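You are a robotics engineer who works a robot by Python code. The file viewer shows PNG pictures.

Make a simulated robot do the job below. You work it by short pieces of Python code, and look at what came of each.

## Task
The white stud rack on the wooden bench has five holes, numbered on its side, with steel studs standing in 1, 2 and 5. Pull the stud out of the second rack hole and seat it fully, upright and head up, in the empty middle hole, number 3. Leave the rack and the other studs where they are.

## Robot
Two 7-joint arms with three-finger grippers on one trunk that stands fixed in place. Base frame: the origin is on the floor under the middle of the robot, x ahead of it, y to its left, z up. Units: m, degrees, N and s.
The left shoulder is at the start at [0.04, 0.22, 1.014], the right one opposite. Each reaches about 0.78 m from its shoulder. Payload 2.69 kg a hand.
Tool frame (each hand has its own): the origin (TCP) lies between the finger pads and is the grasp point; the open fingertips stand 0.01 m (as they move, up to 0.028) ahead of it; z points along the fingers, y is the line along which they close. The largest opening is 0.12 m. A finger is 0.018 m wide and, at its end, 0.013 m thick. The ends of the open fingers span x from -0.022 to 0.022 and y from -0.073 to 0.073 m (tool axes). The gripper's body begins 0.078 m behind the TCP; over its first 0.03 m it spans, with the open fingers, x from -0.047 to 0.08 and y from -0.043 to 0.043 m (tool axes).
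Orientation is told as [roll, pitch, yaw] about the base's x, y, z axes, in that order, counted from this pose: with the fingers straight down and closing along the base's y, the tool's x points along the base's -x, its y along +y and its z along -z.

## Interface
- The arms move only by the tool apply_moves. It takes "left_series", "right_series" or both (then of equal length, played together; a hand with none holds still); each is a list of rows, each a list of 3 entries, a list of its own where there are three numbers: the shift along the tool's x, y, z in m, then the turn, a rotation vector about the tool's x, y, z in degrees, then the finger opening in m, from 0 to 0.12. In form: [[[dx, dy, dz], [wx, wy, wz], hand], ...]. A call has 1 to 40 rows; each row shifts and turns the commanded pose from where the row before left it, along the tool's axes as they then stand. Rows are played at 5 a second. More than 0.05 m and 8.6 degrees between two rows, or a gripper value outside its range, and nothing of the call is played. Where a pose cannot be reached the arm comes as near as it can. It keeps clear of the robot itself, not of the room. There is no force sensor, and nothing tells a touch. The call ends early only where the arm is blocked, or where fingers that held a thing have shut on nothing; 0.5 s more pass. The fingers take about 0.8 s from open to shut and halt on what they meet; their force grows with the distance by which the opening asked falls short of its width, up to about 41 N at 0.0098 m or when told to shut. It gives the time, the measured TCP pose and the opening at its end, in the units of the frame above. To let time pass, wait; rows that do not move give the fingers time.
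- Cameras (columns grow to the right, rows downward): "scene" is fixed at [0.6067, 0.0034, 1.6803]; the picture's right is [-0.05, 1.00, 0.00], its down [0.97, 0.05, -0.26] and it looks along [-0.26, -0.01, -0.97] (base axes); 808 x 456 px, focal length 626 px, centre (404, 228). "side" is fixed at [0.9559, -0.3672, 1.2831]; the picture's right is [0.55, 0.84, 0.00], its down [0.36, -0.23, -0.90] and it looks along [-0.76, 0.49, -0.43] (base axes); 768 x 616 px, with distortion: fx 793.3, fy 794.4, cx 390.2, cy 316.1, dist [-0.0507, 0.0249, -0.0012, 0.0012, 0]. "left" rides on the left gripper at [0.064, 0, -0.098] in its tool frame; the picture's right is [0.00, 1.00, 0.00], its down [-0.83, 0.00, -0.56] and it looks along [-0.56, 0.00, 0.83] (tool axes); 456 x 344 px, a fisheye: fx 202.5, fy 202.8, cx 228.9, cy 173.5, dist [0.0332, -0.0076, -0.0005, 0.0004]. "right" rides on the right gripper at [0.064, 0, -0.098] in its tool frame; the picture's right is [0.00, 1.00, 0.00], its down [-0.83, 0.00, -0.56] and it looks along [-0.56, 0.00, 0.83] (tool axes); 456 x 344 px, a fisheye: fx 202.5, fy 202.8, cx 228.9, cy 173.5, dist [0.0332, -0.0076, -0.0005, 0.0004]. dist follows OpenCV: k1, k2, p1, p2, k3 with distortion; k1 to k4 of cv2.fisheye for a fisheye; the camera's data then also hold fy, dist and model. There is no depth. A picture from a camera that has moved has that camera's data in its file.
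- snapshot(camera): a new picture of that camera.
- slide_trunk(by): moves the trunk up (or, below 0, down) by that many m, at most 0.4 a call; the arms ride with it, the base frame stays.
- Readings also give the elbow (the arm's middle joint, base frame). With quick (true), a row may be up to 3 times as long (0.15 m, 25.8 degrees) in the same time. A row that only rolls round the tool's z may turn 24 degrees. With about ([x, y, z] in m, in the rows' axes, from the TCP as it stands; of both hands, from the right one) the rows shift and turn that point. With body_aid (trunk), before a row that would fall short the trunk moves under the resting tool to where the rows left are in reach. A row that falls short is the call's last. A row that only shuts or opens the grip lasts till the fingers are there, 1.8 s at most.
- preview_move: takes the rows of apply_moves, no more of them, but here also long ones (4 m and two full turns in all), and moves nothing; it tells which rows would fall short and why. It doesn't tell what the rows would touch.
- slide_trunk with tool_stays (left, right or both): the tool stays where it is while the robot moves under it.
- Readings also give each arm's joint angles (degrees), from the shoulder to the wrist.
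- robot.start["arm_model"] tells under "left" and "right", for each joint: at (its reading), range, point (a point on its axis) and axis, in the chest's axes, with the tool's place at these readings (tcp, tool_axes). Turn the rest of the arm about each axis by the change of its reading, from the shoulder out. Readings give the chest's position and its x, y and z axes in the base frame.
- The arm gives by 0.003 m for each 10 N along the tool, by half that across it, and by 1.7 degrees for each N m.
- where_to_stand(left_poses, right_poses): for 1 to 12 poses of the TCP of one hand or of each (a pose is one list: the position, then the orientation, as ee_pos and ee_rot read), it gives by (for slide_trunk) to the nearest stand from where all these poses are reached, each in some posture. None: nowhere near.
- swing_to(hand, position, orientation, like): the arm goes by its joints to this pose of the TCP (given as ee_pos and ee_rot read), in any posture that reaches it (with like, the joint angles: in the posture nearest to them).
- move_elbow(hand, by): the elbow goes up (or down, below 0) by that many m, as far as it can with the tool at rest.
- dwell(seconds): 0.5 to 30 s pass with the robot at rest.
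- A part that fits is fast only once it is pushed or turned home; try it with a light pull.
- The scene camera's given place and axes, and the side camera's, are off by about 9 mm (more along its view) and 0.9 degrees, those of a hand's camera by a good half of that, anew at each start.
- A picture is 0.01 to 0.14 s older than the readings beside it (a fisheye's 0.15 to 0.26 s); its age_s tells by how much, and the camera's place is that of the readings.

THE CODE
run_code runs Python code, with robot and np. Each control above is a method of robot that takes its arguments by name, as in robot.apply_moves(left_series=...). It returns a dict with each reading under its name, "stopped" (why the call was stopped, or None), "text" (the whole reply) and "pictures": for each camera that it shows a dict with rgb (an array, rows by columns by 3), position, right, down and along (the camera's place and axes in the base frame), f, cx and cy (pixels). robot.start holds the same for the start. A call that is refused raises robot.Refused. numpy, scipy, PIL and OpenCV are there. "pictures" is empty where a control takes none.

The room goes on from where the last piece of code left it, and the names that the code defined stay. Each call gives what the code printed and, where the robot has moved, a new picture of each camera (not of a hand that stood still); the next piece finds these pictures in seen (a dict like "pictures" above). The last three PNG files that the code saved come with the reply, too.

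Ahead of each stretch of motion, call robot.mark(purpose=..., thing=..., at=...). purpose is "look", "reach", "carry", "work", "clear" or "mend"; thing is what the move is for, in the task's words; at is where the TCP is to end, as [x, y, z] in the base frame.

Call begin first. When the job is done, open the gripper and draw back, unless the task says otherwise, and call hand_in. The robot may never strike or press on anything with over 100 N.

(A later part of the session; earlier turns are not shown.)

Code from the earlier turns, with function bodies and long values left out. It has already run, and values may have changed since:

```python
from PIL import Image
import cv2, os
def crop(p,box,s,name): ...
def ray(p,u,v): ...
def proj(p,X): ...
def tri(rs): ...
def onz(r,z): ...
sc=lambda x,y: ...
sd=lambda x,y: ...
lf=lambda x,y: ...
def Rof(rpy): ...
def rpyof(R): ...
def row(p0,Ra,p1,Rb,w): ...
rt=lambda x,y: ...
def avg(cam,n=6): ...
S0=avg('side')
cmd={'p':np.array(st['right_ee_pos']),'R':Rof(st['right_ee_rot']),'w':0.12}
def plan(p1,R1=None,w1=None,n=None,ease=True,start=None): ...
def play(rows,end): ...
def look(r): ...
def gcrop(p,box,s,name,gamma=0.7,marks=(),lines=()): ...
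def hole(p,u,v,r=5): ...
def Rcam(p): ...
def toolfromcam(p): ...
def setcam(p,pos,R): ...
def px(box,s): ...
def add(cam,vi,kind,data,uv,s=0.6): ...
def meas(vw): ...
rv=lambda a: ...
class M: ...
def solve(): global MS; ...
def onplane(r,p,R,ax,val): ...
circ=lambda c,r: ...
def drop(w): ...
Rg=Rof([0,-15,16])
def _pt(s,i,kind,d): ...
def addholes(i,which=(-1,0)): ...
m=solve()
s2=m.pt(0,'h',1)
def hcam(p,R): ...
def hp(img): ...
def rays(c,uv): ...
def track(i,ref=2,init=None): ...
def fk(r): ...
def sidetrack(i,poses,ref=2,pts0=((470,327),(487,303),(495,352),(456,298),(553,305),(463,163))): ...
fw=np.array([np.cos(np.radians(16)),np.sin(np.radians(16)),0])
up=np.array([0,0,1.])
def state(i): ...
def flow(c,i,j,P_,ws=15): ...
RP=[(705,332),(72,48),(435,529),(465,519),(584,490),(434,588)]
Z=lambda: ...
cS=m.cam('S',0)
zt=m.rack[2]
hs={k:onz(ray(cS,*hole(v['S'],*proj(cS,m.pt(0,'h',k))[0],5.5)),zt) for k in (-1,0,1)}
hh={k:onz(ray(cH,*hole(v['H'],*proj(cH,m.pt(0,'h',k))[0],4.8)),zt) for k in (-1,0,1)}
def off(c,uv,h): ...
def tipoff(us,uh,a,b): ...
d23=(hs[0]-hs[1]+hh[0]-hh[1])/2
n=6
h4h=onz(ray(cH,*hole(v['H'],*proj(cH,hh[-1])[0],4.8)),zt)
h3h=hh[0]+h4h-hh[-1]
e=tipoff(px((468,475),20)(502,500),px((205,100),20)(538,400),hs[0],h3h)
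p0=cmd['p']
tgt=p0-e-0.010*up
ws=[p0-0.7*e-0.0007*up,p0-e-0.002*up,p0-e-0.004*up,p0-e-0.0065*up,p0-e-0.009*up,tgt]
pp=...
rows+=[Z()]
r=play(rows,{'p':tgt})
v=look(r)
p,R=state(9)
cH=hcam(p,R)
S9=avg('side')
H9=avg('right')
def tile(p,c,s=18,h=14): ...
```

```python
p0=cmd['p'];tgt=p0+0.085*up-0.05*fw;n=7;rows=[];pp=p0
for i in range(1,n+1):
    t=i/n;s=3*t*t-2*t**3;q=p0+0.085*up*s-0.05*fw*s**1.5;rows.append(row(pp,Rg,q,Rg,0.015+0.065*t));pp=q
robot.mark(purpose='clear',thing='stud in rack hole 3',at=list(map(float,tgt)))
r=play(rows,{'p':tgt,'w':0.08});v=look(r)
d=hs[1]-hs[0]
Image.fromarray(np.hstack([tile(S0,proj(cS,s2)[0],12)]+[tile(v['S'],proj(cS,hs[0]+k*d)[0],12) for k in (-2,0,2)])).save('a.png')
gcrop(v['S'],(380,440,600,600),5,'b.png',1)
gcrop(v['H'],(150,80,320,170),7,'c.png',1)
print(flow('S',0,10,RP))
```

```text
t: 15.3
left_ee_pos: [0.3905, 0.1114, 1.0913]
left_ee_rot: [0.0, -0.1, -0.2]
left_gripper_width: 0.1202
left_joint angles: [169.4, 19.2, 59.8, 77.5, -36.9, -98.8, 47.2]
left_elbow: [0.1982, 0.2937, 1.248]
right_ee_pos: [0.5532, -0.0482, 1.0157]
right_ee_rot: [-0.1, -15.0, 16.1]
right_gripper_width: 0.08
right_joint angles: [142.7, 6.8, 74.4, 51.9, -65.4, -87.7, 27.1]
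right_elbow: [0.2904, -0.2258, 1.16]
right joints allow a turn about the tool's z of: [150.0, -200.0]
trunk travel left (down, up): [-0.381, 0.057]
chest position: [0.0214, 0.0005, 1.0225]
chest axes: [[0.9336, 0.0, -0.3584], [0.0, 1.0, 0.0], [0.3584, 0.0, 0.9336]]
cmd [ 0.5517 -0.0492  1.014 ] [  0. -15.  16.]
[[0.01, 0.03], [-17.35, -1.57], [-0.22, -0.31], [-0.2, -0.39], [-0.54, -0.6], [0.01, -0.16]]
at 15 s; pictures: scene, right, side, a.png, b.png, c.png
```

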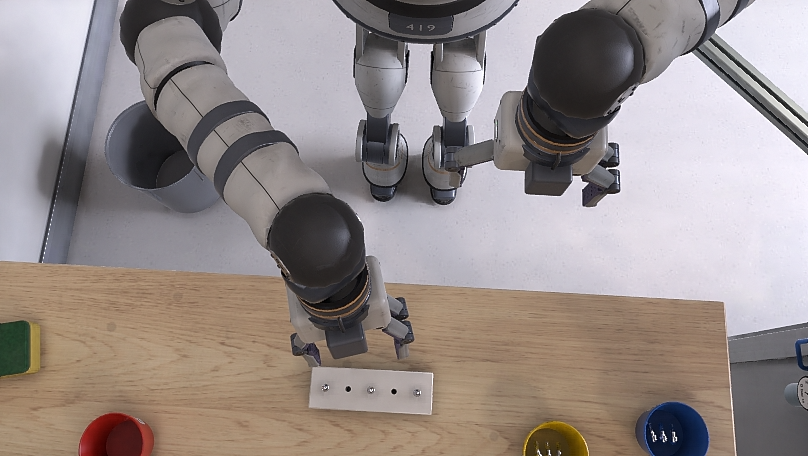

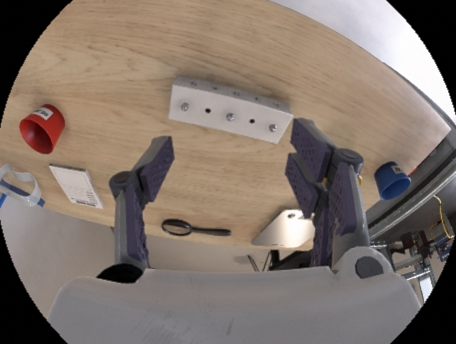

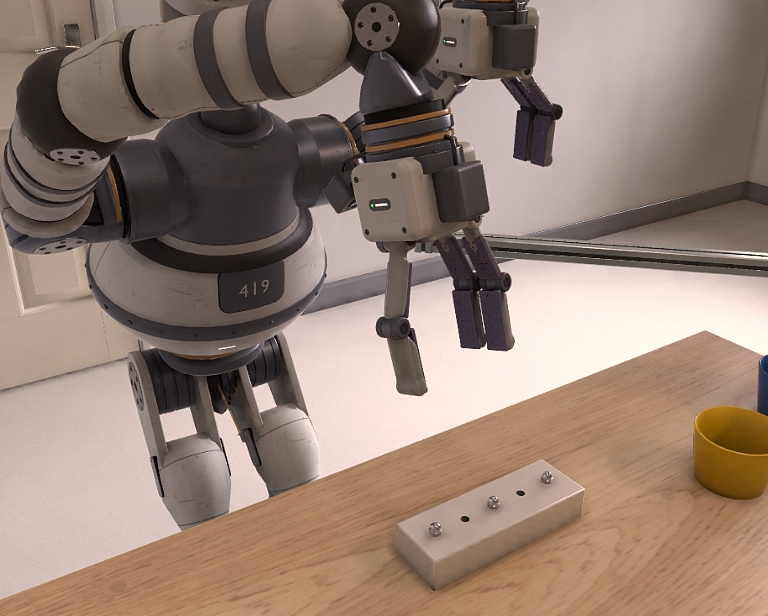

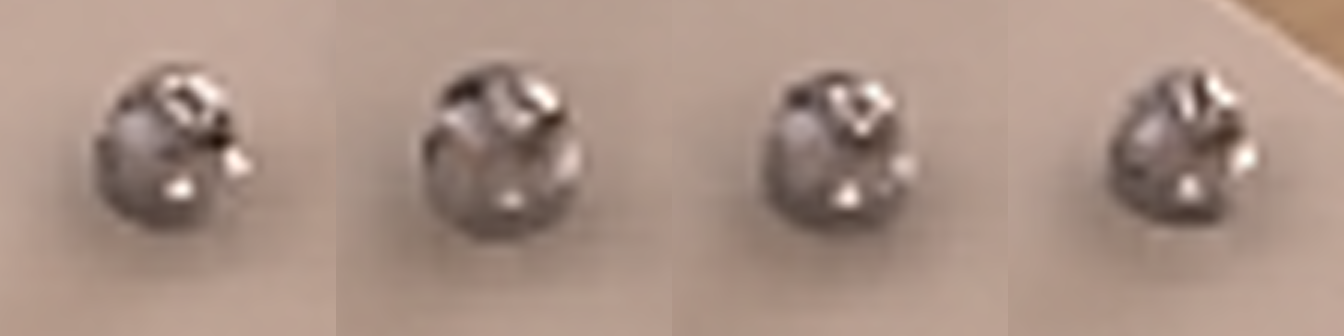

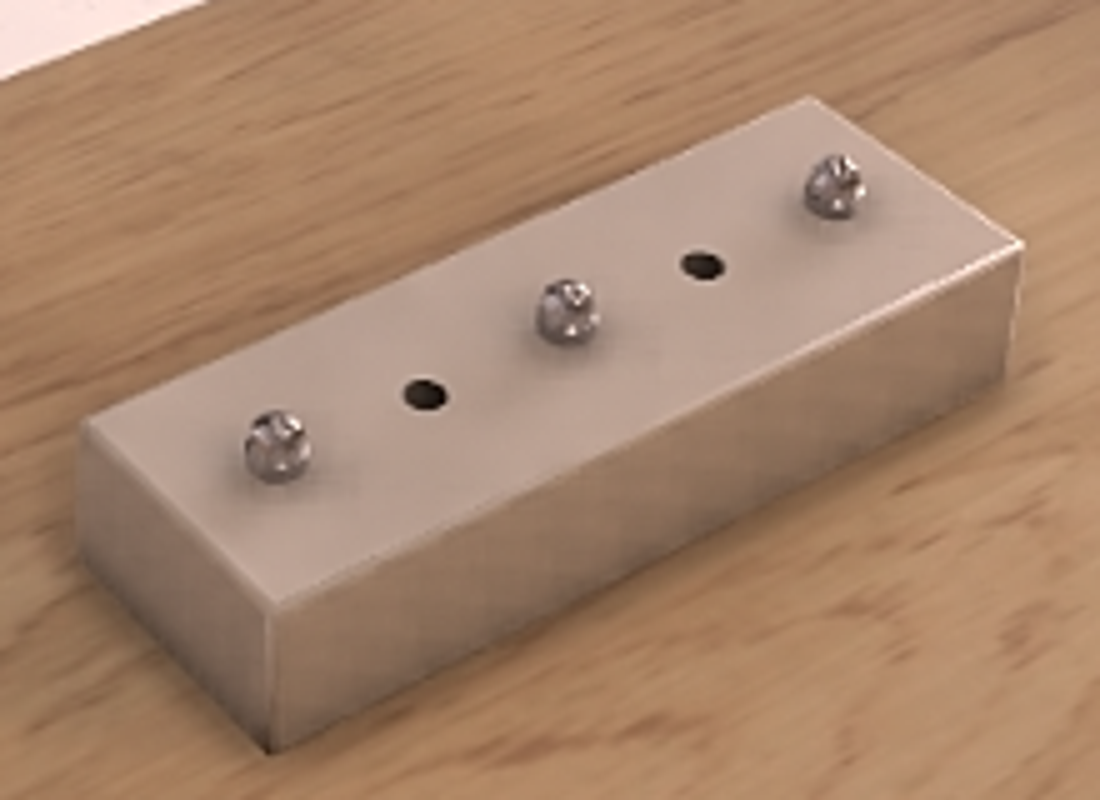

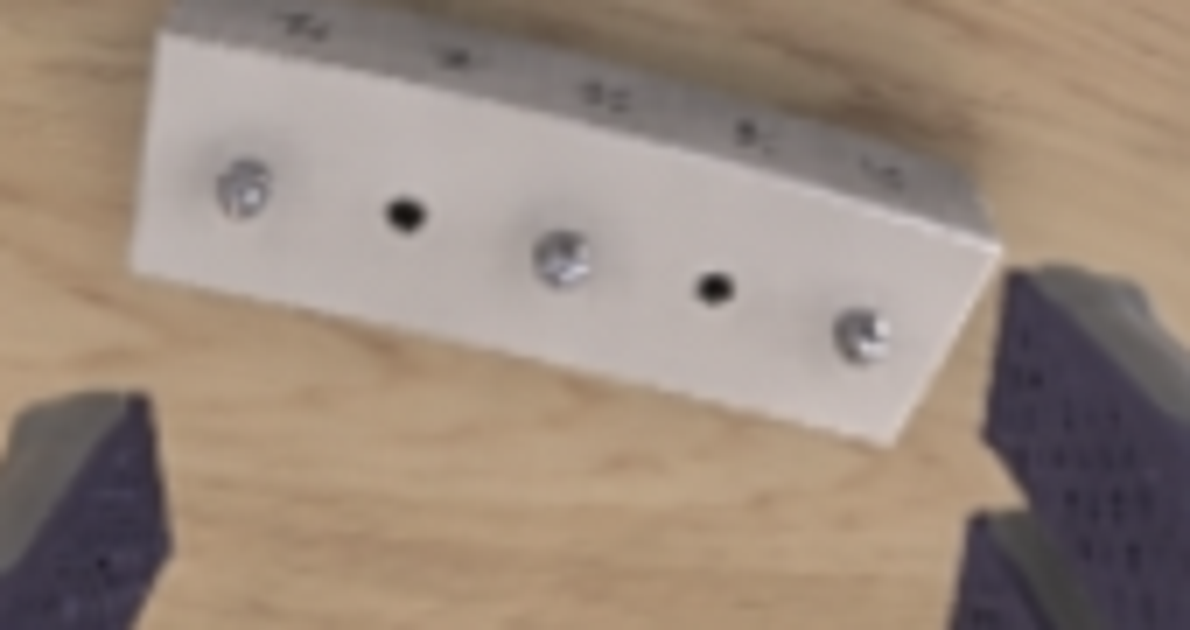

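Request:
hand_in()

```text
Handed in.
```

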